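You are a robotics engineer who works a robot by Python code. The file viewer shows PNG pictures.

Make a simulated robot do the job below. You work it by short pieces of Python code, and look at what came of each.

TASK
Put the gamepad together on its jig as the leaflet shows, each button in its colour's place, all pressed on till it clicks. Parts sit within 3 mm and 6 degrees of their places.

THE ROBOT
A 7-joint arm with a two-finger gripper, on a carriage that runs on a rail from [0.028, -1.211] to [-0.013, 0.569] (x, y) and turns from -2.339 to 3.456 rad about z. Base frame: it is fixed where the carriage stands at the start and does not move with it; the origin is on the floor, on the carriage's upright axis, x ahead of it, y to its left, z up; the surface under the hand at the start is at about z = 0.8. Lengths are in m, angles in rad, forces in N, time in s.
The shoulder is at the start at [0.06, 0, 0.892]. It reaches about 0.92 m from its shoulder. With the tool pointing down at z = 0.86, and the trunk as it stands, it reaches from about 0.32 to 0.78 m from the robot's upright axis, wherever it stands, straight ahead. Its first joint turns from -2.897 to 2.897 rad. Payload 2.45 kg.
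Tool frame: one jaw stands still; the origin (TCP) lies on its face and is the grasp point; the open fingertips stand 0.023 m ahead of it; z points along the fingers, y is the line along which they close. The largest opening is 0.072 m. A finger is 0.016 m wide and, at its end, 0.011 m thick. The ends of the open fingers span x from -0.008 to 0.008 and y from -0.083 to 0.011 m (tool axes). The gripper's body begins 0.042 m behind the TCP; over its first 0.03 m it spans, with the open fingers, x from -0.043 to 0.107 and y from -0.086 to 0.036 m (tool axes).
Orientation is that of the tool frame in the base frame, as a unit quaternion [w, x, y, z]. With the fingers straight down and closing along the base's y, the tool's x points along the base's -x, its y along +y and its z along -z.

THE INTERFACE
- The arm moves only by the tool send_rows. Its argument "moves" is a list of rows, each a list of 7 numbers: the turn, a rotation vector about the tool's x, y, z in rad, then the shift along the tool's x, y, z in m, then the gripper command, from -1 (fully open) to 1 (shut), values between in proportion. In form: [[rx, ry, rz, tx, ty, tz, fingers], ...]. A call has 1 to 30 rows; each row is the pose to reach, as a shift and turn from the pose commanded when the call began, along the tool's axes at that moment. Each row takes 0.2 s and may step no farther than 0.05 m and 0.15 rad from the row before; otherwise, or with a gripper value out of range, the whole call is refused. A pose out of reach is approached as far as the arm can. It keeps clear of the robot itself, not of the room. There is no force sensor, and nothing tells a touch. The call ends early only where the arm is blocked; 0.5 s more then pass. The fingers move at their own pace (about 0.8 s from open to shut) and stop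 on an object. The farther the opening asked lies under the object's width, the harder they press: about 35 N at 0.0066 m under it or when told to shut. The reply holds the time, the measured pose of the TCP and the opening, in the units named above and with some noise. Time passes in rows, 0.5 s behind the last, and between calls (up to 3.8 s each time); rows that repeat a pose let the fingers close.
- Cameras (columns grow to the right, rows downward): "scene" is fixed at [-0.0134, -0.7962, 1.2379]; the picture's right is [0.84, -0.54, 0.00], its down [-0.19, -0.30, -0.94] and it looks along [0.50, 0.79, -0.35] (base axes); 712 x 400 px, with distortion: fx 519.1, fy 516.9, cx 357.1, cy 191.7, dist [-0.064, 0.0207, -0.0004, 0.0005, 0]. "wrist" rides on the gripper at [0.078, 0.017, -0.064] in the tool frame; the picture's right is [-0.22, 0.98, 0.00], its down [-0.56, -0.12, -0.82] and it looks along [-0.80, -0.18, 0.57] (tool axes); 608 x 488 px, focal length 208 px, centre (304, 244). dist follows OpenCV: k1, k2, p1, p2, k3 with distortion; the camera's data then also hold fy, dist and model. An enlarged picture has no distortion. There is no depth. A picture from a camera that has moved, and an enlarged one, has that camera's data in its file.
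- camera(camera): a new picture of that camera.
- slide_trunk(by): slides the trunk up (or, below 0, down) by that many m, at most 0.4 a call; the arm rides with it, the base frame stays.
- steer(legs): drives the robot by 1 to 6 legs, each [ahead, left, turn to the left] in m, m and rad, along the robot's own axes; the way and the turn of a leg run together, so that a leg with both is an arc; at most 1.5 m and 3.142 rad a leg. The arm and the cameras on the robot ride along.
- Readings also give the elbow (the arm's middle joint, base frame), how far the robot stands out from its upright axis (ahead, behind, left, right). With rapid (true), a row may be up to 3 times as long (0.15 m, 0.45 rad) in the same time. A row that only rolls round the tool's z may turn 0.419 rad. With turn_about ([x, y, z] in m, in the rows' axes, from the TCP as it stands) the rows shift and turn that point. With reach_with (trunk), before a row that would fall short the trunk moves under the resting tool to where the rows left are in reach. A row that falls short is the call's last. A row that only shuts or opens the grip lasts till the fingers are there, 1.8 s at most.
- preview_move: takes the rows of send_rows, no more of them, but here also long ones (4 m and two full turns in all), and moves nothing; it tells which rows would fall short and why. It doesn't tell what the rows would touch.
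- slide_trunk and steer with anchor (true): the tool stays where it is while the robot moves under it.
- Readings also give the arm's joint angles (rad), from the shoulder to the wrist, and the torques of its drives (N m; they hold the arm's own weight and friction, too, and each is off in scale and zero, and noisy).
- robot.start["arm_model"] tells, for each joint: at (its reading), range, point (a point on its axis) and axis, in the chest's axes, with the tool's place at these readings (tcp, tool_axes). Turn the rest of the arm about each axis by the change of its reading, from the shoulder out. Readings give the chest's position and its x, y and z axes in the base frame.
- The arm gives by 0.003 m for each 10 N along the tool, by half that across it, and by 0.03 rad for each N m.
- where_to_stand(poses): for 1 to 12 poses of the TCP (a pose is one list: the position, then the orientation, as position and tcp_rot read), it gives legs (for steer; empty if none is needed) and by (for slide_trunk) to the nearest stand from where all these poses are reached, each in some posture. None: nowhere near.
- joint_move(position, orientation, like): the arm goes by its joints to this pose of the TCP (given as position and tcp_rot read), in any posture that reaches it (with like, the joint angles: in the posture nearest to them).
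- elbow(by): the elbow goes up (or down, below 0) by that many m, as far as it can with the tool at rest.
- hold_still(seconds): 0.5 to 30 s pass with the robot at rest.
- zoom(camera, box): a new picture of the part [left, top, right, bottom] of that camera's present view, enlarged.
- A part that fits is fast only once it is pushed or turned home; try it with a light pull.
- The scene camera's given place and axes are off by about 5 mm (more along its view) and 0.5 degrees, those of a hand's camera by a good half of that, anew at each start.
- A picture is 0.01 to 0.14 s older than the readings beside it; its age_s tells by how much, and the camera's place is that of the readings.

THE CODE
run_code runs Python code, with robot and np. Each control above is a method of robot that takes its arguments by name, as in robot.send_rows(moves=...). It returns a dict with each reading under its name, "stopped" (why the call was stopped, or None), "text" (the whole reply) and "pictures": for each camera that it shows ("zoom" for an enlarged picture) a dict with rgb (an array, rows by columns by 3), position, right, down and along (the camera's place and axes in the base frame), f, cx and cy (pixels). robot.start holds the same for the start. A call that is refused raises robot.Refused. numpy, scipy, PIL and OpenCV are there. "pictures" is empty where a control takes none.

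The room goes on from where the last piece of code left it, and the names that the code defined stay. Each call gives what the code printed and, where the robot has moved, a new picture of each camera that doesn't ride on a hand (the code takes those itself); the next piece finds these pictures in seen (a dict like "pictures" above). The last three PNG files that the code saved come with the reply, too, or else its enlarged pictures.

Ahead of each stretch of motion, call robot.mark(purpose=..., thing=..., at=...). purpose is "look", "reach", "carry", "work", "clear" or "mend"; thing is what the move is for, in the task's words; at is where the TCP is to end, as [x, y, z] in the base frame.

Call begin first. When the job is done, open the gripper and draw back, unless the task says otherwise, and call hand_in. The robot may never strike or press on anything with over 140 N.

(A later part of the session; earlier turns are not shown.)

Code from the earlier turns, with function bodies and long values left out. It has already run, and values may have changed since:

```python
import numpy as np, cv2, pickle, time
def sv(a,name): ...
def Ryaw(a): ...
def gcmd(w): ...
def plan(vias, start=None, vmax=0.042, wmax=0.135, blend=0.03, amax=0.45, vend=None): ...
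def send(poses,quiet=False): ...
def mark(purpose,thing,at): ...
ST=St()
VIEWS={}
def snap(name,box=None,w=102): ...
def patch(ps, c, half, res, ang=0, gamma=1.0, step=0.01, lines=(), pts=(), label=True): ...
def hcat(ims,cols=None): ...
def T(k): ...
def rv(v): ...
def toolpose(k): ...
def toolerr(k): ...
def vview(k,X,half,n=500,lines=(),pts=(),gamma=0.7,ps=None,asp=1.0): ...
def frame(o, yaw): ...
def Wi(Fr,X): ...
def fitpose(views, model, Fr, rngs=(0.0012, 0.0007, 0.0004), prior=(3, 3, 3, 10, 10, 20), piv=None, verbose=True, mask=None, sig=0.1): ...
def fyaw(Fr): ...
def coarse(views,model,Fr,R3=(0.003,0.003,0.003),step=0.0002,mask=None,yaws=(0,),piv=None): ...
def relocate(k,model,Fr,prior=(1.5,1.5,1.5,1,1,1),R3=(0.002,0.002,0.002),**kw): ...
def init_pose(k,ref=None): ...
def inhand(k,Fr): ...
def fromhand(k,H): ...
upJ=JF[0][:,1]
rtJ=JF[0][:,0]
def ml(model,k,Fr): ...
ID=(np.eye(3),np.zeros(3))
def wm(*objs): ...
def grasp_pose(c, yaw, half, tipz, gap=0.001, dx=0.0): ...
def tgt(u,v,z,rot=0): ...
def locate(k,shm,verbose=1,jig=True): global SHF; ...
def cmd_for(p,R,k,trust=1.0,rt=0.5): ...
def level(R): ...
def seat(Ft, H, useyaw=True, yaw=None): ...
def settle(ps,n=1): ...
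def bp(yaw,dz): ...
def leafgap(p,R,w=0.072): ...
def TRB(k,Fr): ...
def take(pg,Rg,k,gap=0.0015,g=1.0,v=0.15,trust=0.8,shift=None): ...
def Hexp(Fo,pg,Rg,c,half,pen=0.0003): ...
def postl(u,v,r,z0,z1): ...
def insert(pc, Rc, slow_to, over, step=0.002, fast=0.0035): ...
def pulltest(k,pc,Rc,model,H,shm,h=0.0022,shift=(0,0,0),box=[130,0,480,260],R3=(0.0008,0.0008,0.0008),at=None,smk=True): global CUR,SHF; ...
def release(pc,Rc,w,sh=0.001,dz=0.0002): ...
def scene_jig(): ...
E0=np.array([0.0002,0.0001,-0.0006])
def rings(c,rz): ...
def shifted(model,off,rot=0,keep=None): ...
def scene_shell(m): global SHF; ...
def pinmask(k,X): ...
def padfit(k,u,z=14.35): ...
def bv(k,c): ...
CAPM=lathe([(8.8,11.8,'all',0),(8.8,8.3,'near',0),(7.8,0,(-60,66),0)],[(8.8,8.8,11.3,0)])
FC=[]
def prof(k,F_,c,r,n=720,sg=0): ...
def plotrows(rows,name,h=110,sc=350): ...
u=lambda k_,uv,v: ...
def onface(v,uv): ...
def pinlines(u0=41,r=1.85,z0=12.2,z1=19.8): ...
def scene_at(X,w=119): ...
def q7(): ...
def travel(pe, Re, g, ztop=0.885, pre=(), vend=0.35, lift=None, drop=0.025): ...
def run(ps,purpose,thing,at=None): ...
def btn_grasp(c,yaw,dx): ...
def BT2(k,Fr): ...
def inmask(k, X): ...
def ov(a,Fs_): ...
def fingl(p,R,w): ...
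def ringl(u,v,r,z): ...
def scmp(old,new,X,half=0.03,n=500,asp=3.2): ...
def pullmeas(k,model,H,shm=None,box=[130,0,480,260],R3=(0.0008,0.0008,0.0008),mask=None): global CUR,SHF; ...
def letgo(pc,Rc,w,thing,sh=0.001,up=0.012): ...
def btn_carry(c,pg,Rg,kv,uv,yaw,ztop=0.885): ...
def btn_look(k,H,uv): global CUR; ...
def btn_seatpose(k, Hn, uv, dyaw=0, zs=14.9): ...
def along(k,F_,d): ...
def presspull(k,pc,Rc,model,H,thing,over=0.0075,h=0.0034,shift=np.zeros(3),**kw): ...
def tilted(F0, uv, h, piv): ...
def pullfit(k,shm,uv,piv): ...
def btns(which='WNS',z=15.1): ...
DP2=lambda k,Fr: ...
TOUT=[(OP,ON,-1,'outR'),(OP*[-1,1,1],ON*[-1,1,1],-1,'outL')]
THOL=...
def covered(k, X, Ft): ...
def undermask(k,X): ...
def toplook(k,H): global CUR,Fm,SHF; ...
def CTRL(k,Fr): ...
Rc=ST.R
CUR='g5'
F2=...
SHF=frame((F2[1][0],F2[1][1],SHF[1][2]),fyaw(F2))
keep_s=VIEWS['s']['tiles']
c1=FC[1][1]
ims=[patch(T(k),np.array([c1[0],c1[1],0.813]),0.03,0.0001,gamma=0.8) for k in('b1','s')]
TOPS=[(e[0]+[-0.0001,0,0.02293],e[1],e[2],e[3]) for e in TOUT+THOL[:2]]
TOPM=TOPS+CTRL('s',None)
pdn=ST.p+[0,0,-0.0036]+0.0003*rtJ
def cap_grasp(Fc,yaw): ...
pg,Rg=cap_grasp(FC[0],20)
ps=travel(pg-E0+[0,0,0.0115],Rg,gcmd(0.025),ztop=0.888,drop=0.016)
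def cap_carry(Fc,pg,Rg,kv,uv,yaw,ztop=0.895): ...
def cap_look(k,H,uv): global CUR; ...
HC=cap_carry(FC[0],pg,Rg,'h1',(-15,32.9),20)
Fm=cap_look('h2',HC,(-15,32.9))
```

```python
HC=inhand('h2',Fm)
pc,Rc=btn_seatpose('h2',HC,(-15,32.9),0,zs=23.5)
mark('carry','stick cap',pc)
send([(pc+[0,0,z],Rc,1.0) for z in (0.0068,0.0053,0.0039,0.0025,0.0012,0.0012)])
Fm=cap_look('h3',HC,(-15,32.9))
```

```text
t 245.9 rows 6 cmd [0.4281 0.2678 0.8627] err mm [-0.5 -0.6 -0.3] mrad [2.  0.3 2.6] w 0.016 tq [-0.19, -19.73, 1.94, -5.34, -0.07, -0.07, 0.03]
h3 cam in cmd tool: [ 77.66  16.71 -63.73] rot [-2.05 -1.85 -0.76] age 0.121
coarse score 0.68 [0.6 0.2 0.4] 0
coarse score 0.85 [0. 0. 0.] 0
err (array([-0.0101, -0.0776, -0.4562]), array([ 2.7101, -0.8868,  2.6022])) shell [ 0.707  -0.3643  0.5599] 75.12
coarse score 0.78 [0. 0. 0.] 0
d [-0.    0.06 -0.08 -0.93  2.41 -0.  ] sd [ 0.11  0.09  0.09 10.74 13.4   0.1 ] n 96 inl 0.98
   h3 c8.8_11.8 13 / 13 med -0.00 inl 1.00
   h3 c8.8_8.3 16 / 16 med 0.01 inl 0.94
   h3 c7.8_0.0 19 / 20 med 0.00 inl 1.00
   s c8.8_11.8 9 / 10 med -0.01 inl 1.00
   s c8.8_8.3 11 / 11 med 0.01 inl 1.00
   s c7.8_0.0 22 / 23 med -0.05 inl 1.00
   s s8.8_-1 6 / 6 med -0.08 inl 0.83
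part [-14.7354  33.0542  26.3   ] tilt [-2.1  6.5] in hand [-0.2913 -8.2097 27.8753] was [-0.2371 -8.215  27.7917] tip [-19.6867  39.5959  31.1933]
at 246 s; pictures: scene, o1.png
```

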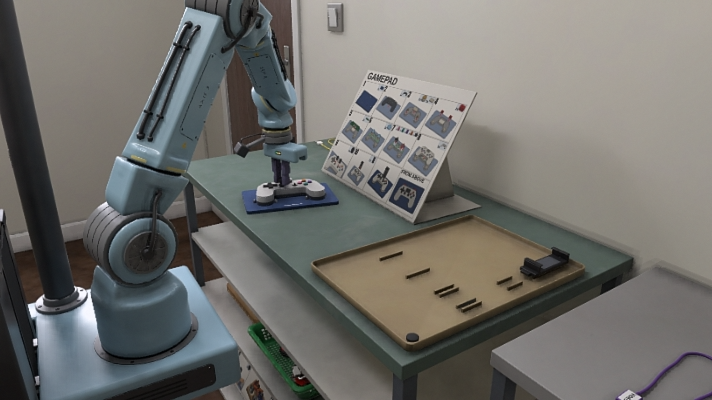

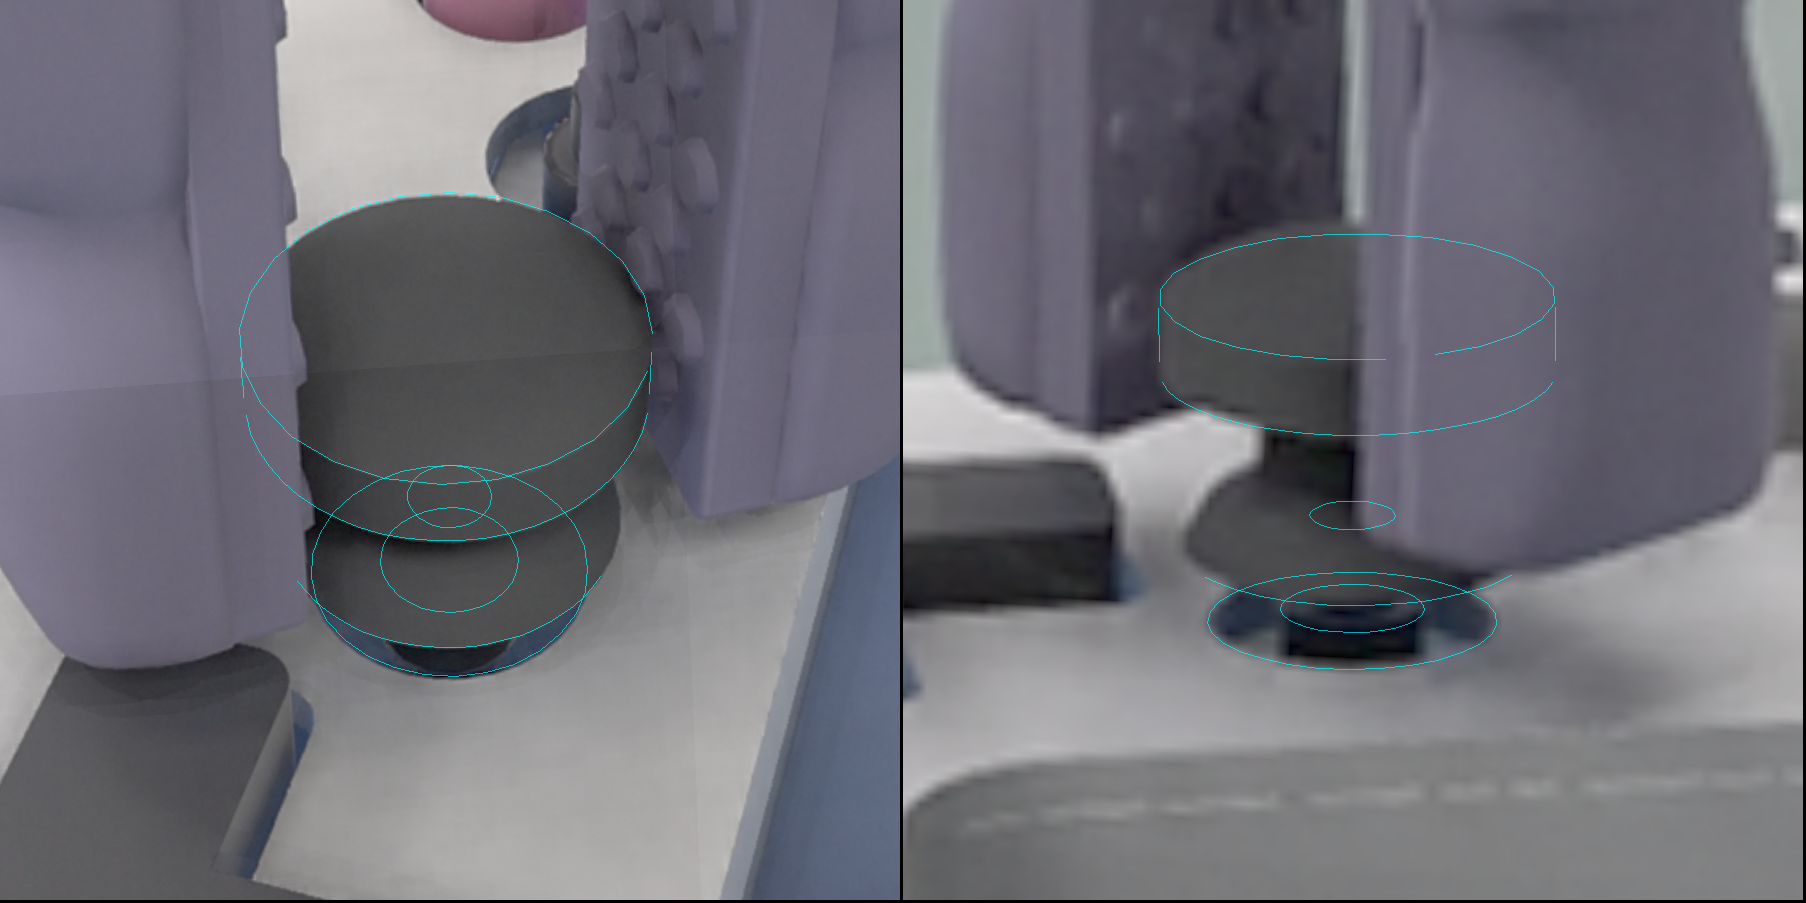

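```python
old_s=VIEWS['s']['tiles']
pc=ST.p+[0,0,-0.0026]-0.0002*rtJ; Rc=ST.R
Fm,p1=presspull('h4',pc,Rc,CAPM,inhand('h3',Fm),'stick cap',over=0.008,h=0.0038,shift=0.0002*upJ-0.0003*rtJ,shm=TOPM,box=[100,0,520,280])
sv(scmp(old_s,VIEWS['s']['tiles'],tgt(0,30,18)[1],0.032,600,asp=3.1),'o1')
sv(hcat([vview(q,tgt(-15,32.9,29)[1],0.02,700,ml(CAPM,q,Fm),gamma=0.55)[0] for q in('h4','s')]),'o2')
```

```text
t 247.1 rows 6 cmd [0.4279 0.2678 0.8521] err mm [-0.7 -1.6  8.6] mrad [ 1.  -5.9  0.6] w 0.016 tq [0.33, -11.08, 0.37, -2.1, -0.15, -0.58, -0.09]
t 248.0 rows 4 cmd [0.4277 0.2681 0.8639] err mm [ 1.2 -2.5  0. ] mrad [ 4.3 -1.3  0.6] w 0.016 tq [0.25, -20.57, 2.41, -5.8, -0.02, 0.1, -0.05]
h4 cam in cmd tool: [ 77.44  16.93 -63.83] rot [-2.45 -2.88  0.58] age 0.106
coarse score 0.61 [1.2 0.8 1. ] 0
coarse score 0.40 [0.  0.2 2.6] 0
part in shell [-15.2392  32.8097  23.4774] yaw -75.00 tilt [-6.7  5.2] in hand [-0.2867 -8.2077 27.8762] was [-0.2913 -8.2097 27.8753] tip [-20.2047  39.3505  28.3547]
shell now [ 0.3472 -0.4903  3.9632] 74.99 tilt [ 3.6 -0.9] rose at the part 3.46
at 248 s; pictures: scene, o1.png, o2.png
```

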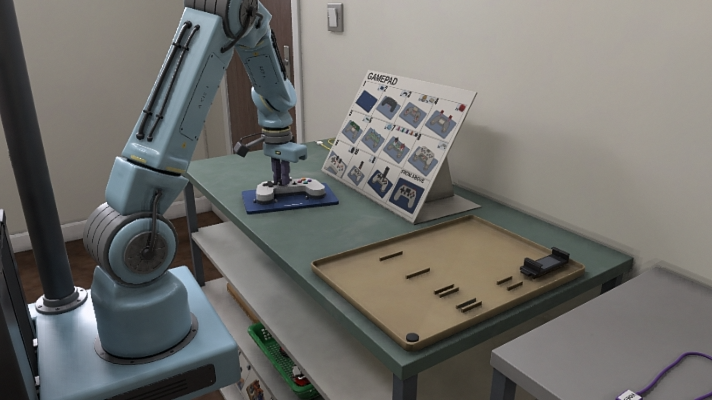

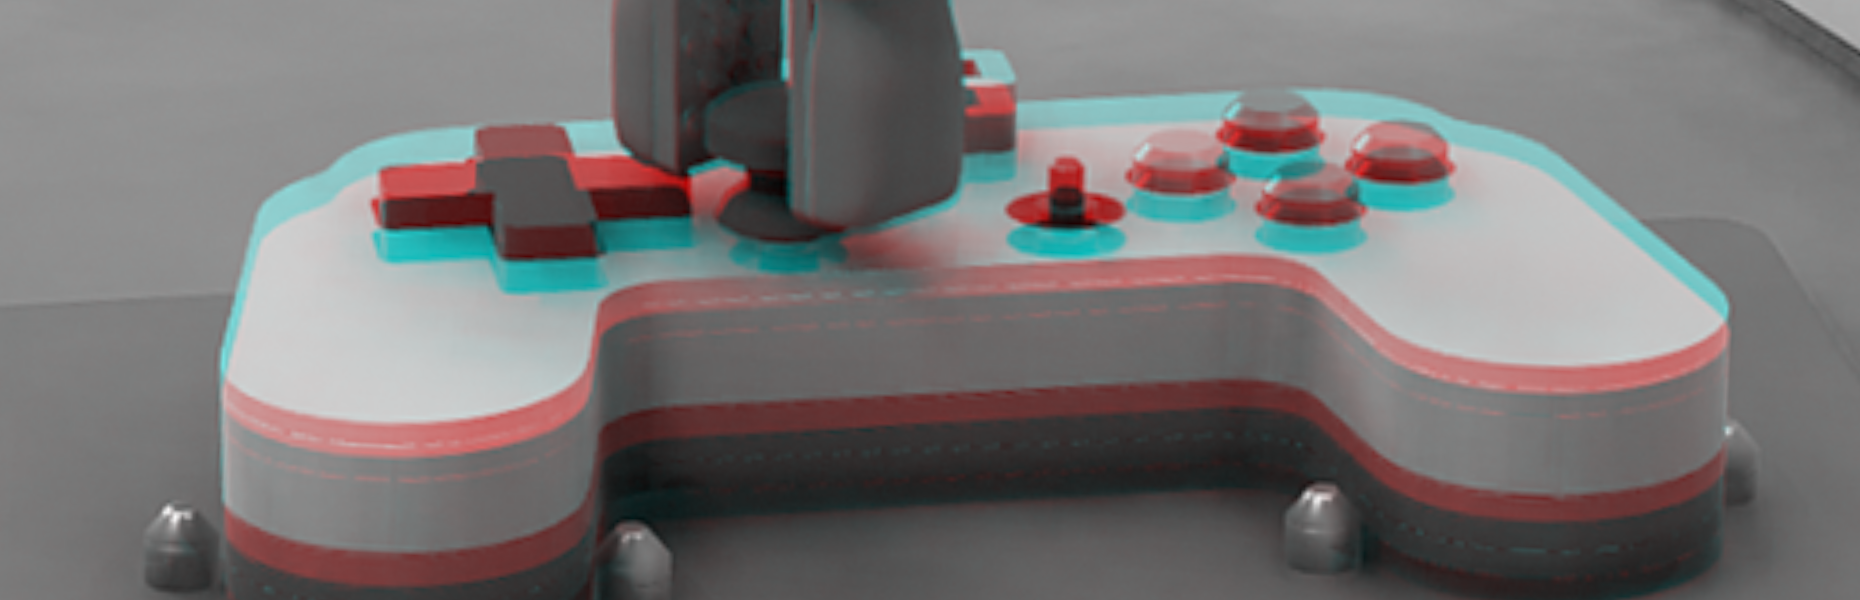

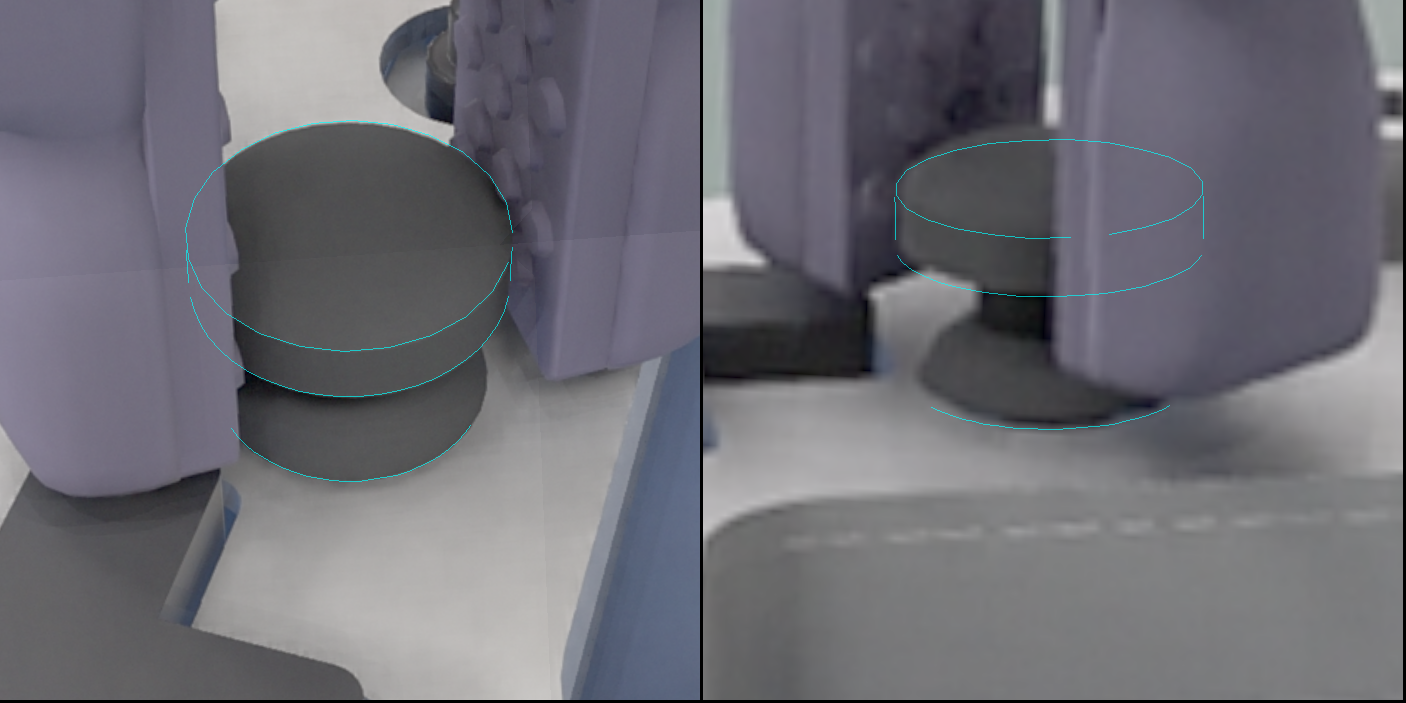

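```python
letgo(p1+[0,0,-0.0005]+0.0003*upJ,Rc,0.0245,'stick cap')
Rg=Ryaw(91.4); c1=FC[1][1]
ph=c1-Rg[:,1]*0.004; ph[2]=0.8151+0.009+0.023
ps=travel(ph-E0,Rg,gcmd(0.025),ztop=0.892,drop=0.016)
run(ps,'reach','stick cap',ph); print(q7())
snap('i1',[100,60,460,300]); init_pose('i1'); print(toolerr('i1'))
scene_shell(TOPM); jt=VIEWS['s']['tiles']
sv(vview('s',tgt(-15,33,30)[1],0.015,700,ml(CAPM,'s',tgt(-15,32.9,23.5)),gamma=0.6)[0],'o2')
relocate('i1',wm((CAPM,FC[1])),ID,prior=(1,1,.7,.6,.6,1),R3=(0.002,0.002,0)); print(toolerr('i1'))
VIEWS['s']['tiles']=[scene_at([0.352,-0.345,0.82])]
sv(hcat([vview(k,c1+[0,0,0.012],0.028,800,ml(CAPM,k,FC[1]),gamma=0.7)[0] for k in('i1','s')]),'o1')
```

```text
t 253.7 rows 21 cmd [ 0.3544 -0.3459  0.8477] err mm [ 1.  -0.4 -0.2] mrad [2.8 2.9 3.9] w 0.025 tq [0.66, -20.82, 1.69, -5.11, 0.09, -0.15, -0.06]
[ 1.19  0.47  0.42  1.96 -0.5   0.9  -2.44]
i1 cam in cmd tool: [ 79.05  15.45 -64.8 ] rot [-1.05 -4.05 -1.26] age 0.111
(array([ 1.5277, -0.5222,  1.0223]), array([4.0254, 1.149 , 1.2582]))
coarse score 0.90 [0.4 0.6 0. ] 0
shell [0.8071 0.0755 0.56  ] 75.17707567781169
coarse score 0.64 [ 0.6 -0.2  0. ] 0
d [-0.02 -0.13  0.12  0.    0.   -0.  ] sd [0.12 0.34 0.5  0.6  0.6  1.  ] n 72 inl 0.75
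(array([ 0.9455, -0.1961,  0.905 ]), array([4.0249, 1.1483, 1.2582]))
at 254 s; pictures: scene, o2.png, o1.png
```

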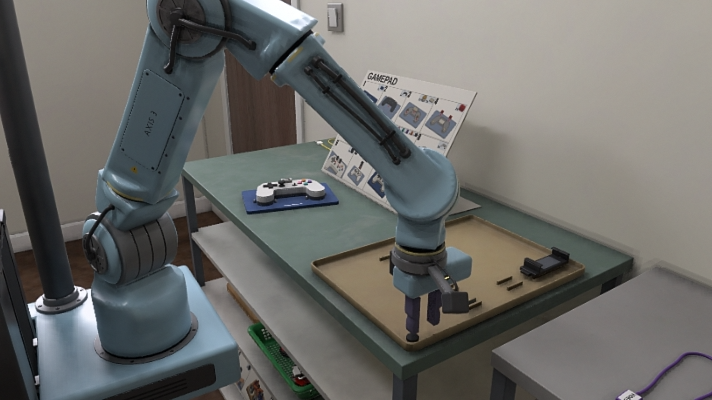

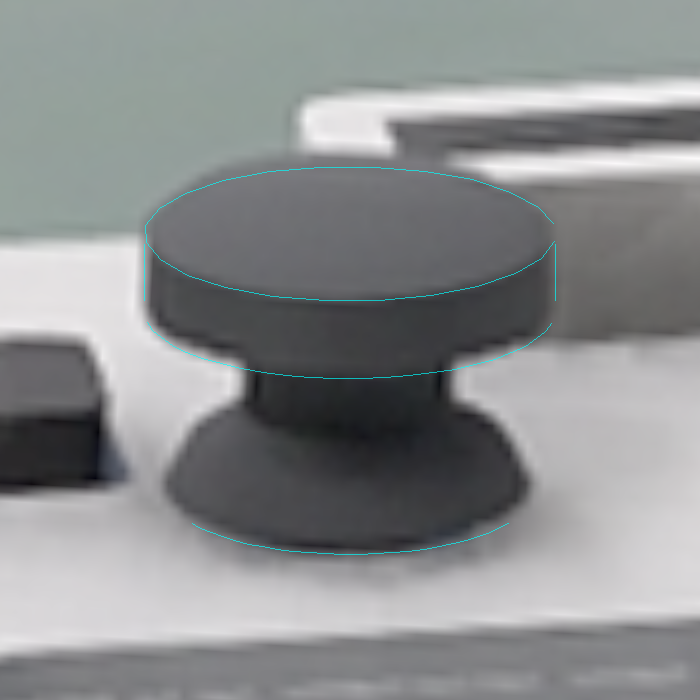

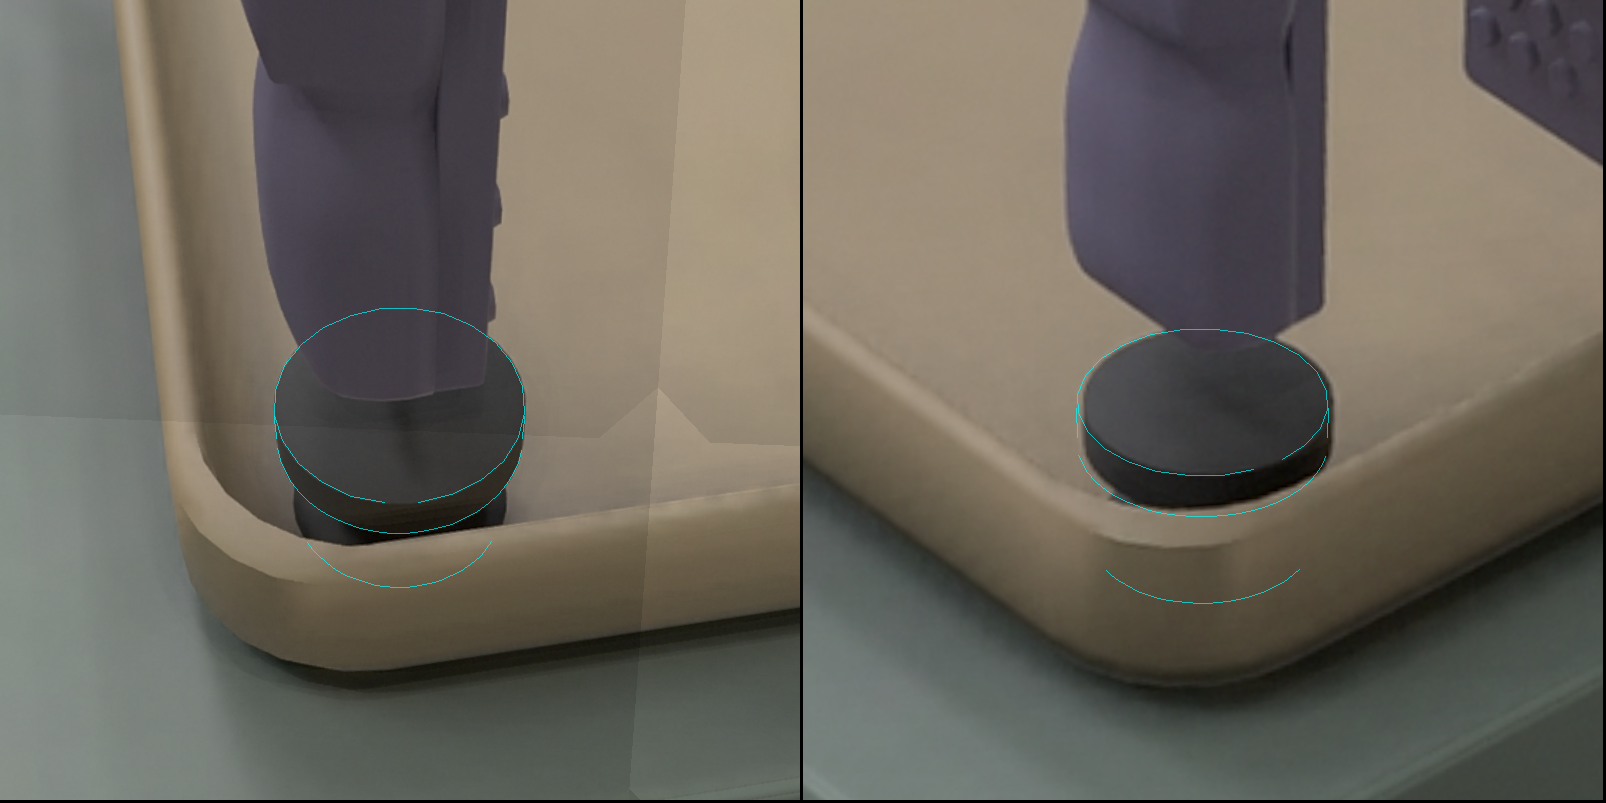

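```python
Rt=Rg@rv(np.array([np.radians(-8),0,0])); xh=-Rg[:,1]; yh=-Rg[:,0]   # xh: away from the near wall, yh: away from the side wall
print(xh,yh,Rt[:,1])
edge=c1-0.004*xh+0.001*yh; edge[2]=0.8151-0.0008
pt_=edge-Rt@np.array([0,0.0,0.02345])
pc,Rc=cmd_for(pt_,Rt,'i1',0.8,0); g=ST.g
dvec=0.012*xh+0.003*yh
mark('work','stick cap',pc+dvec)
ps=plan([(pc+[0,0,0.006],Rc,g,0.3),(pc,Rc,g,0.08)],blend=0.002)
ps+=[(pc+dvec*f,Rc,g) for f in (0.0,0.15,0.33,0.33)]
send(ps)
snap('i2',[160,80,420,290]); init_pose('i2'); print(toolerr('i2'))
VIEWS['s']['tiles']=[scene_at([0.352,-0.345,0.82])]
Fc=fitpose(['s'],CAPM,coarse(['s'],CAPM,(FC[1][0],c1+0.002*xh),(0.003,0.003,0)),prior=(2,2,.05,1,1,.1)); print((Fc[1]-c1)*1e3)
sv(hcat([vview(k,c1+[0,0,0.012],0.028,800,ml(CAPM,k,Fc),gamma=0.7)[0] for k in('i2','s')]),'o1')
```

```text
[ 0.9997  0.0244 -0.    ] [-0.0244  0.9997 -0.    ] [-0.99   -0.0242  0.1392]
t 256.0 rows 10 cmd [ 0.353  -0.3437  0.8369] err mm [-0.6 -2.2  3.8] mrad [-2.6  3.3  1.1] w 0.025 tq [-1.35, -19.69, 2.46, -4.16, 0.37, -0.2, 0.05]
i2 cam in cmd tool: [ 79.86  16.89 -68.09] rot [-3.69  2.35  1.79] age 0.113
(array([ 0.7123, -1.8202,  3.7129]), array([-2.6627,  3.6297, -1.45  ]))
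coarse score 0.50 [-0.8  1.6  0. ] 0
d [ 0.03 -0.07 -0.    0.    0.01 -0.  ] sd [0.11 0.1  0.05 1.   1.   0.1 ] n 81 inl 0.65
[ 3.533   0.8182 -0.0001]
at 256 s; pictures: scene, o1.png
```

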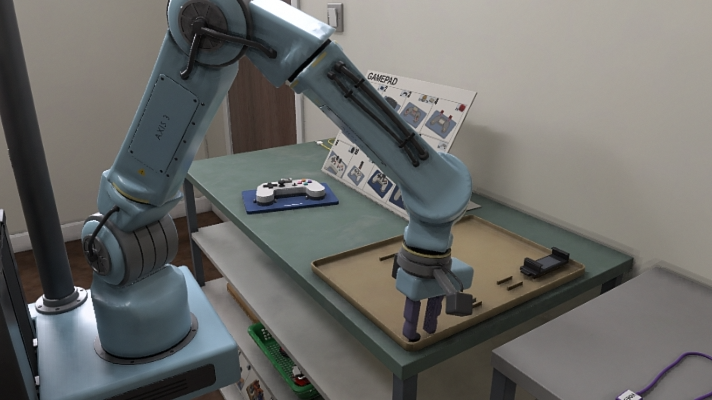

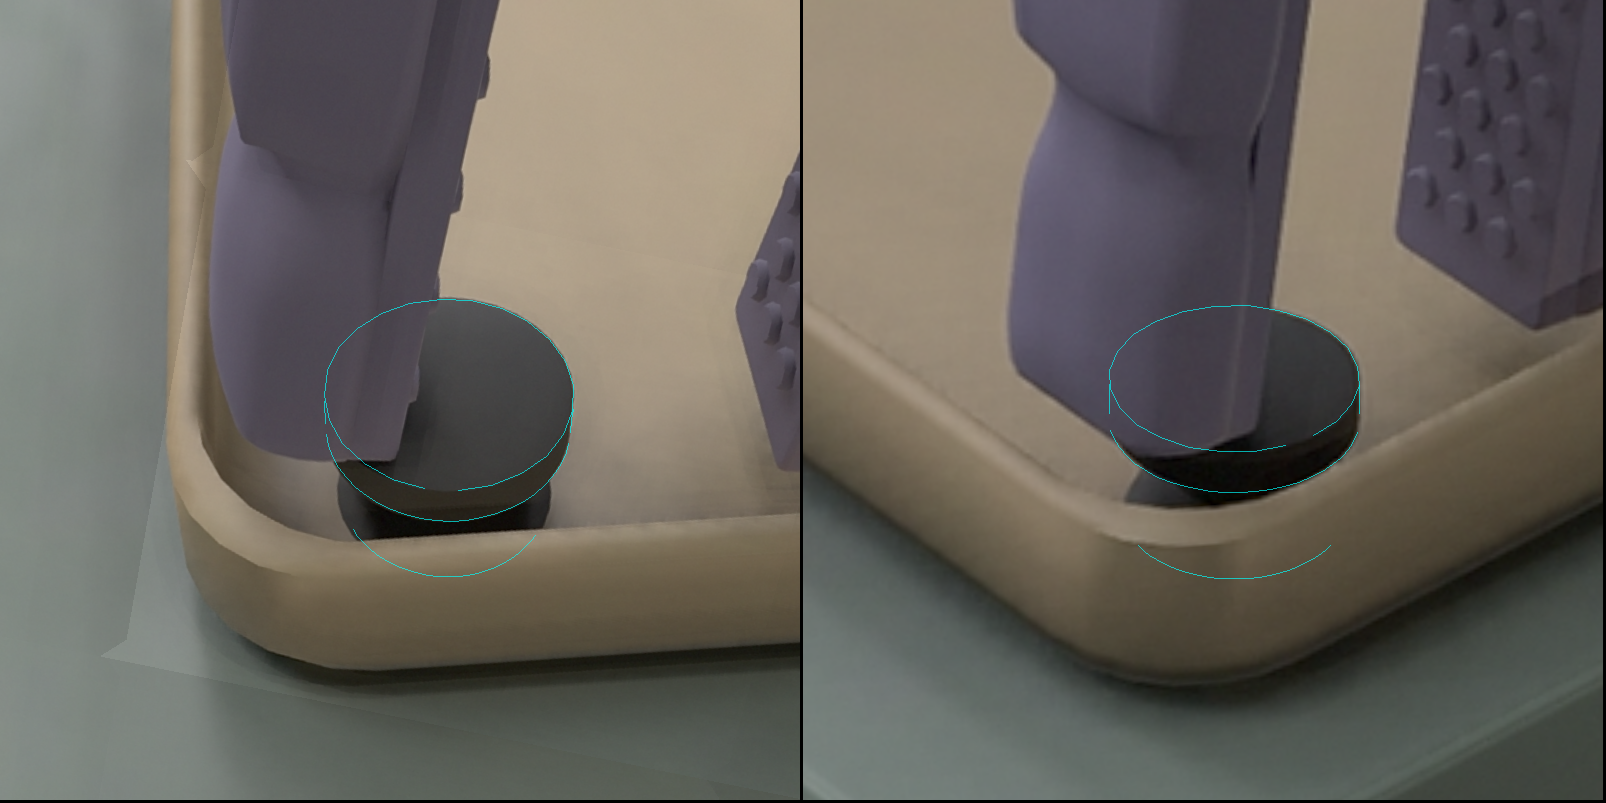

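```python
up1=np.array([0,0,0.001])
ps=[(pc+dvec*f+up1,Rc,g) for f in (0.5,0.7,0.9,1.0)]
send(ps,quiet=True)
Fc=(FC[1][0],c1+dvec*0.96)
pg,Rg=cap_grasp(Fc,91.4)
mark('reach','stick cap',pg)
ps=settle(plan([(ST.p+[0,0,0.008],Rc,g,0.3),(pg-E0+[0,0,0.0115],Rg,g,0.3)],blend=0.003))
send(ps)
snap('i3',[160,80,420,290]); init_pose('i3'); print(toolerr('i3'))
VIEWS['s']['tiles']=[scene_at([0.36,-0.345,0.82])]
CUR='i3'
Fc=fitpose(['s'],CAPM,coarse(['s'],CAPM,Fc,(0.003,0.003,0),mask=inmask),prior=(2,2,.05,1,1,.1),mask=inmask); Fc=(Fc[0],Fc[1]-[0.0003,-0.0001,0]); print((Fc[1]-c1)*1e3)
relocate('i3',wm((CAPM,Fc)),ID,prior=(1,1,.7,.6,.6,1),R3=(0.002,0.002,0)); print(toolerr('i3'))
sv(hcat([vview(k,Fc[1]+[0,0,0.012],0.03,800,ml(CAPM,k,Fc),gamma=0.7)[0] for k in('i3','s')]),'o1')
```

```text
t 258.5 rows 6 cmd [ 0.3516 -0.3431  0.8447] err mm [ 0.8 -1.  -0.2] mrad [-5.7 -0.1  1. ] w 0.025 tq [-0.21, -20.24, 1.94, -5.36, 0.0, 0.03, 0.0]
i3 cam in cmd tool: [ 79.16  15.71 -64.51] rot [ 1.98  5.05 -1.71] age 0.099
(array([ 1.4509, -1.205 ,  0.07  ]), array([-4.9979, -2.1013,  1.7064]))
coarse score 0.65 [0. 0. 0.] 0
d [-0.06  0.05 -0.    0.   -0.   -0.  ] sd [0.11 0.1  0.05 1.   1.   0.1 ] n 64 inl 0.73
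[11.1986  3.3161 -0.0001]
coarse score 0.76 [ 0.6 -0.8  0. ] 0
d [-0.16 -0.    0.12  0.    0.01  0.01] sd [0.18 0.34 0.46 0.6  0.6  1.  ] n 63 inl 0.86
(array([ 1.0157, -0.4018, -0.0535]), array([-5.0015, -2.1087,  1.6934]))
at 258 s; pictures: scene, o1.png
```

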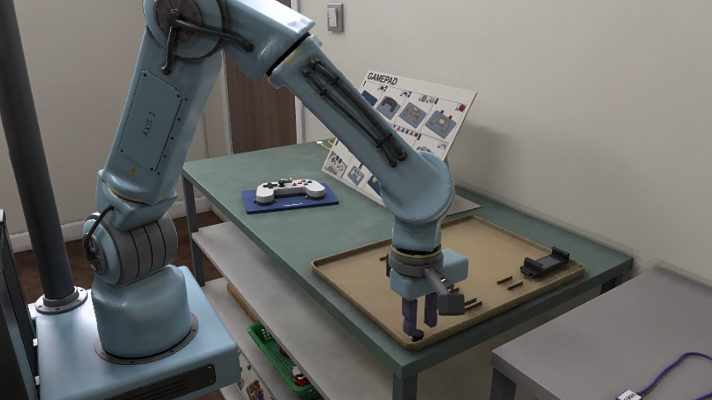

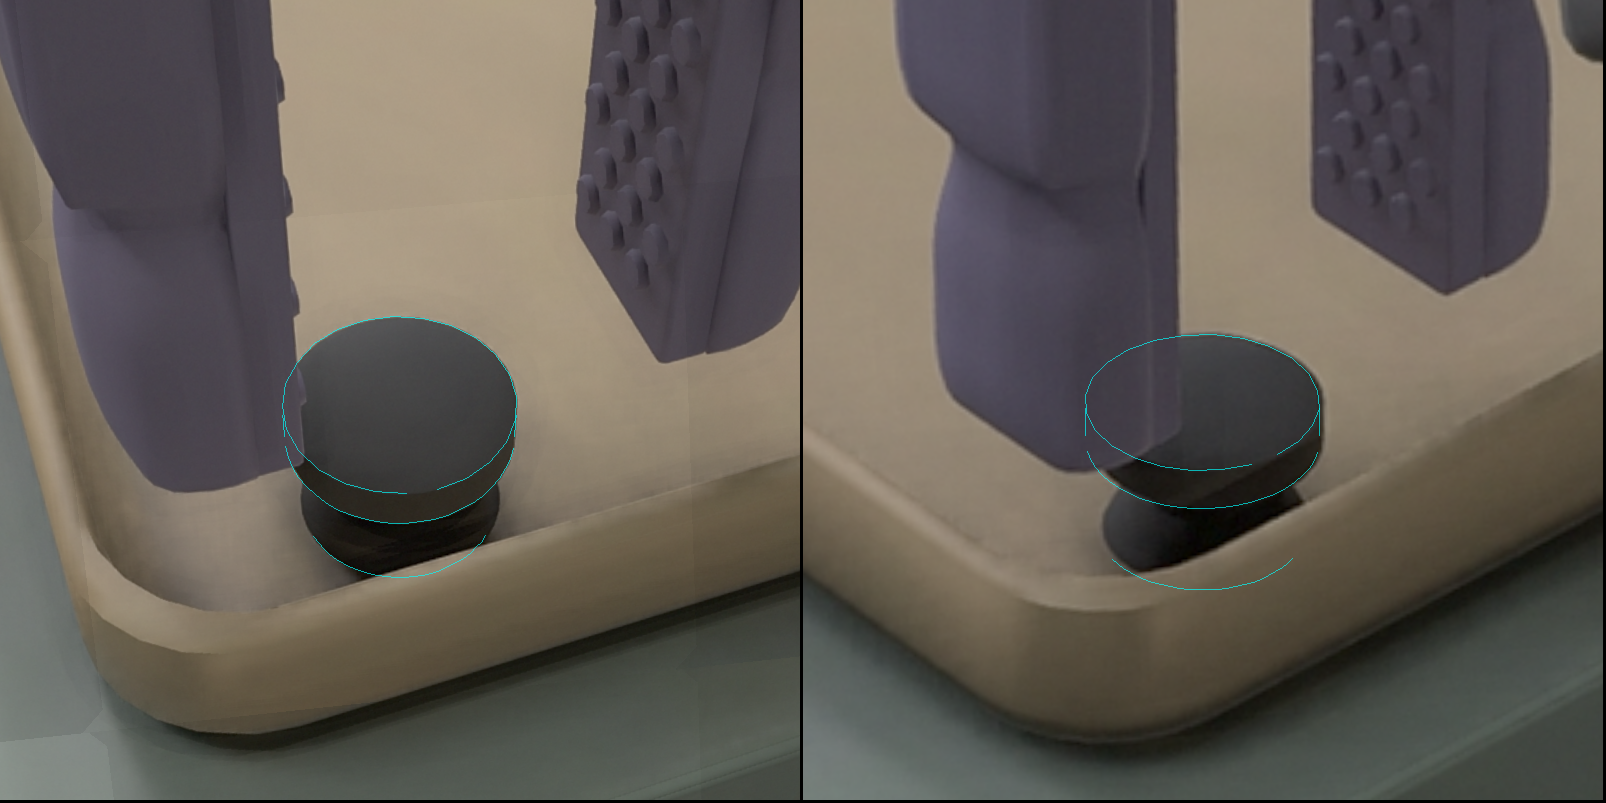

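```python
pg,Rg=grasp_pose(Fc[1],91.4,0.0088,Fc[1][2]+0.007,gap=0.002)
VIEWS['s']['tiles']=jt
HC=cap_carry(Fc,pg,Rg,'i3',(15,32.9),130,ztop=0.905)
Fm=cap_look('i4',HC,(15,32.9))
```

```text
t 259.9 rows 4 cmd [ 0.352  -0.3425  0.8335] err mm [ 0.6 -0.3  0. ] mrad [-5.7 -0.1  2.7] w 0.0155 tq [-0.02, -20.53, 2.0, -5.31, 0.1, -0.09, -0.01]
width 0.0155
t 264.6 rows 23 cmd [0.4536 0.2474 0.8706] err mm [-0.7 -0.7 -0.6] mrad [ 1.  -2.7 -5.4] w 0.0155 tq [0.53, -20.91, 3.84, -5.48, 0.04, -0.13, -0.06]
[ 0.02  0.54  0.79  1.91 -0.77  1.04 -1.53]
i4 cam in cmd tool: [ 78.71  17.76 -63.48] rot [3.71 1.92 1.4 ] age 0.121
coarse score 0.73 [ 0.4 -0.6  0.6] 0
coarse score 0.87 [0. 0. 0.] 0
err (array([-0.1302, -0.1312, -1.2931]), array([ 0.8601, -3.0612, -1.6017])) shell [0.8122 0.0132 0.5552] 75.11
coarse score 0.76 [ 1.  -0.4  0.6] 0
d [-0.17  0.14 -0.16  0.09  4.5  -0.  ] sd [ 0.11  0.13  0.12 18.63 10.9   0.1 ] n 92 inl 0.89
   i4 c8.8_11.8 11 / 12 med 0.01 inl 0.91
   i4 c8.8_8.3 16 / 16 med 0.02 inl 0.94
   i4 c7.8_0.0 21 / 21 med 0.00 inl 0.95
   s c8.8_11.8 6 / 7 med -0.08 inl 0.83
   s c8.8_8.3 9 / 9 med -0.02 inl 0.89
   s c7.8_0.0 23 / 24 med -0.04 inl 1.00
   s s8.8_1 6 / 6 med -0.16 inl 0.17
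part [15.2578 32.0355 31.7735] tilt [ 0.8 -4.4] in hand [ 0.7756 -7.9182 29.5622] was [ 0.  -8.2 30. ] tip [10.0422 26.0013 38.3118]
at 265 s; pictures: scene, o1.png
```

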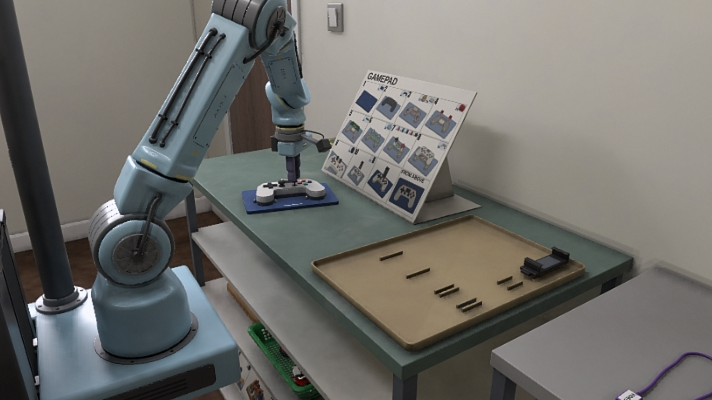

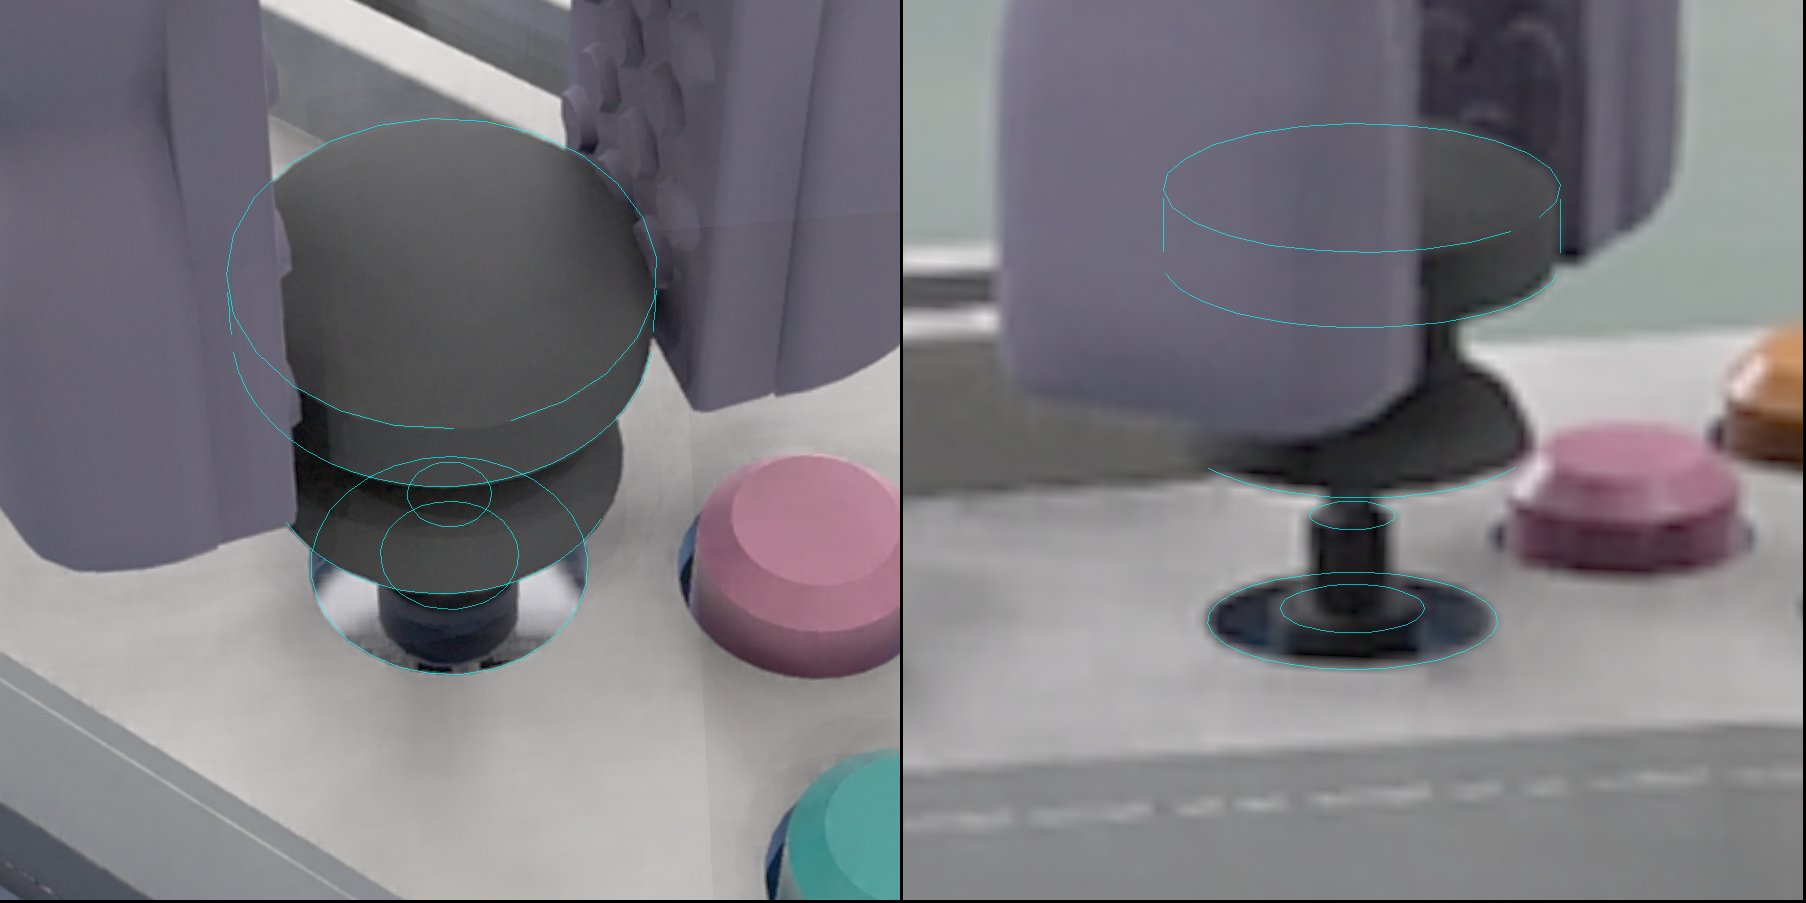

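```python
HC=inhand('i4',Fm)
pc,Rc=btn_seatpose('i4',HC,(14.95,32.85),0,zs=23.5)
mark('carry','stick cap',pc)
send([(pc+[0,0,z],Rc,1.0) for z in (0.007,0.0053,0.0038,0.0023,0.0008,0.0008)])
Fm=cap_look('i5',HC,(15,32.9))
```

```text
t 266.0 rows 6 cmd [0.4535 0.2483 0.8631] err mm [-0.9 -2.1  0.5] mrad [ 2.8 -3.5 -2.8] w 0.0155 tq [-0.3, -20.01, 3.42, -5.58, -0.12, -0.05, 0.03]
i5 cam in cmd tool: [ 79.6   17.74 -64.05] rot [3.39 0.38 2.22] age 0.122
coarse score 0.68 [ 0.6 -0.6  0.4] 0
coarse score 0.83 [0.  0.2 0. ] 0
err (array([ 0.1775, -0.601 , -0.3509]), array([ 2.6015, -3.7765, -1.2693])) shell [0.8717 0.2319 0.5657] 74.97
coarse score 0.66 [ 0.  -0.2 -0.2] 0
d [-0.18  0.25 -0.09  1.43 -5.8   0.  ] sd [ 0.11  0.14  0.12 17.5  10.31  0.1 ] n 91 inl 0.87
   i5 c8.8_11.8 12 / 12 med 0.01 inl 1.00
   i5 c8.8_8.3 15 / 16 med -0.00 inl 1.00
   i5 c7.8_0.0 20 / 21 med 0.00 inl 0.65
   s c8.8_11.8 7 / 7 med 0.05 inl 0.71
   s c8.8_8.3 9 / 9 med -0.02 inl 1.00
   s c7.8_0.0 22 / 24 med 0.03 inl 1.00
   s s8.8_1 6 / 6 med 0.09 inl 0.50
part [15.1767 32.4784 24.9554] tilt [-4.9 -3.9] in hand [ 0.6528 -7.988  29.8514] was [ 0.7756 -7.9182 29.5622] tip [10.0355 26.2893 31.7701]
at 266 s; pictures: scene, o1.png
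```

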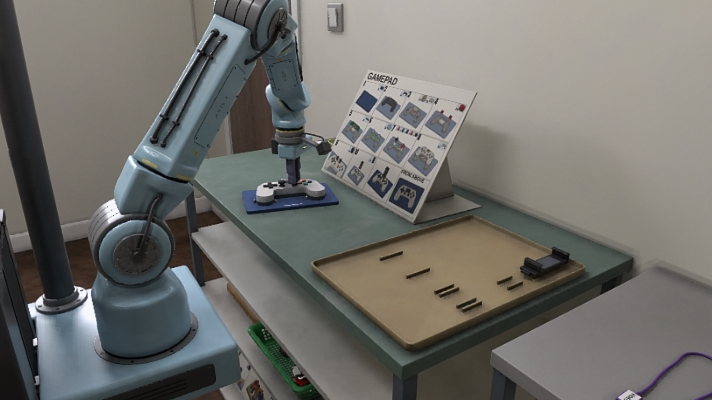

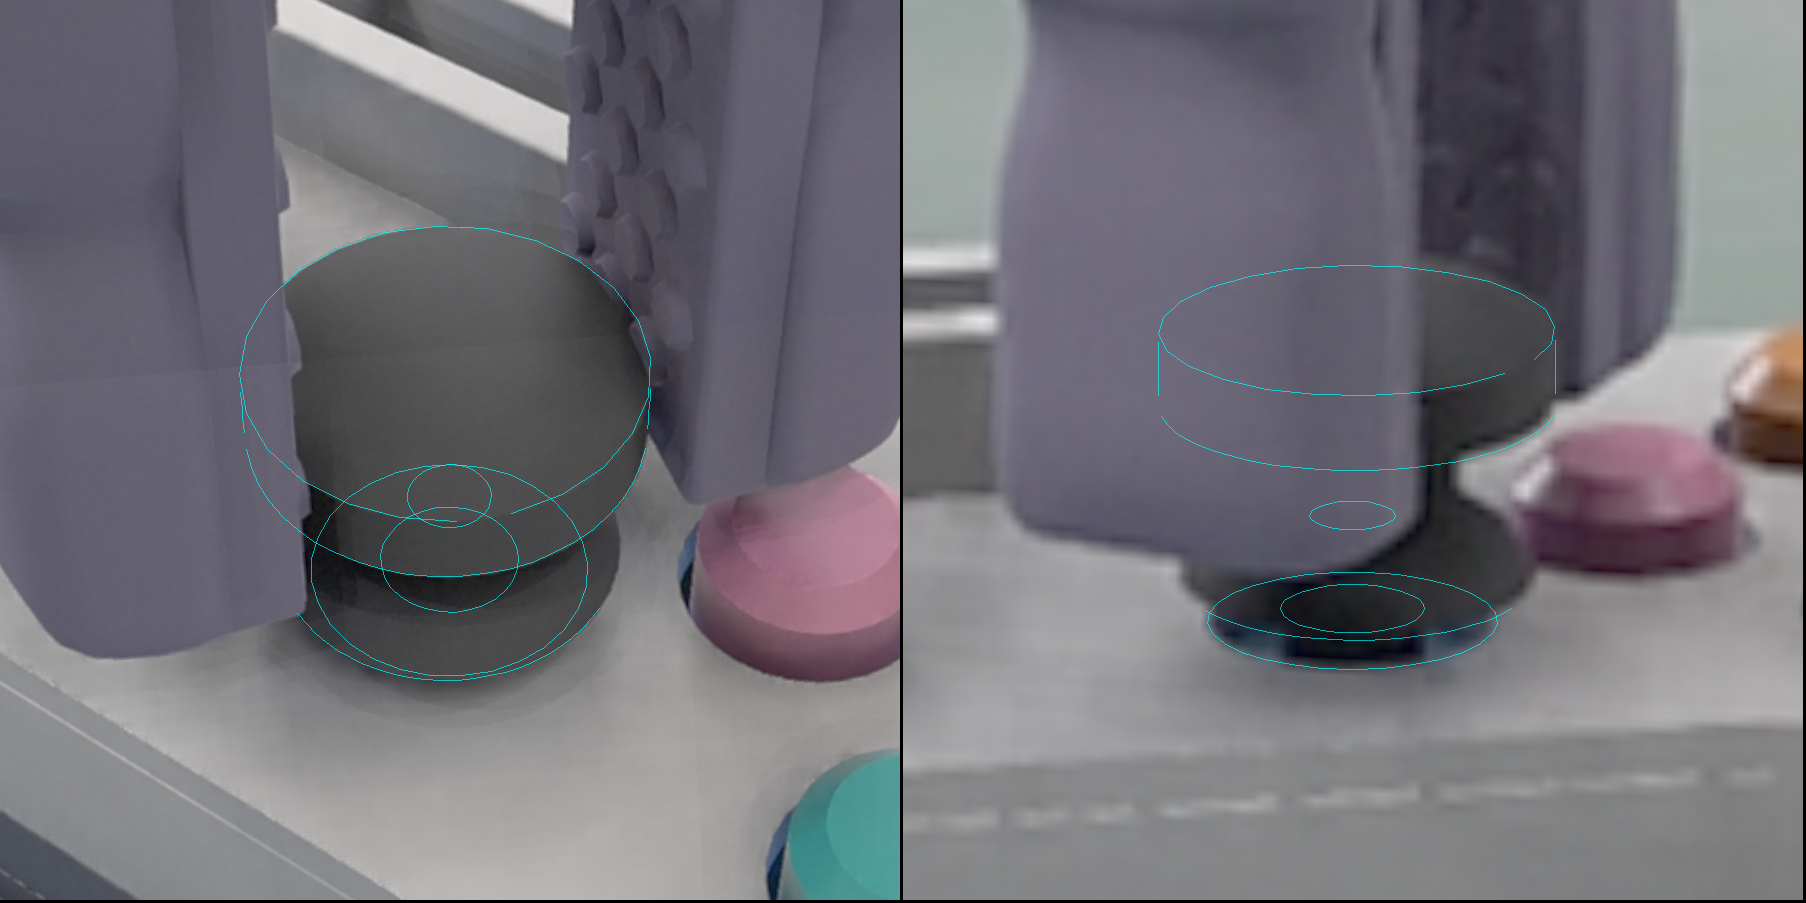

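```python
old_s=VIEWS['s']['tiles']
pc=ST.p+[0,0,-0.0015]+0.0002*upJ-0.0001*rtJ; Rc=ST.R
Fm,p1=presspull('i6',pc,Rc,CAPM,inhand('i5',Fm),'stick cap',over=0.008,h=0.0034,shift=-0.0006*rtJ,shm=TOPM,box=[100,0,520,280])
sv(scmp(old_s,VIEWS['s']['tiles'],tgt(0,30,18)[1],0.032,600,asp=3.1),'o1')
```

```text
t 267.3 rows 6 cmd [0.4535 0.2485 0.8536] err mm [ 0.  -2.8  8.7] mrad [  3.9 -10.6  -2.8] w 0.0155 tq [-0.09, -11.72, 1.67, -1.71, 0.05, -0.39, -0.04]
t 268.2 rows 4 cmd [0.4529 0.2487 0.865 ] err mm [ 0.2 -1.2 -0.2] mrad [ 0.1 -4.5 -2.8] w 0.0155 tq [0.12, -21.32, 4.35, -5.71, 0.06, -0.36, 0.03]
i6 cam in cmd tool: [ 79.14  18.1  -64.35] rot [2.66 4.58 1.93] age 0.091
coarse score 0.50 [ 0.2 -1.4  1.4] 0
coarse score 0.61 [-0.4  0.4  1.8] 0
part in shell [14.9039 32.919  23.7249] yaw -36.55 tilt [-2.7 -4.3] in hand [ 0.6186 -8.0148 29.8519] was [ 0.6528 -7.988  29.8514] tip [ 9.7682 26.699  30.5443]
shell now [0.5069 0.5107 2.6019] 75.04 tilt [-1.9  4.5] rose at the part 1.95
at 268 s; pictures: scene, o1.png
```

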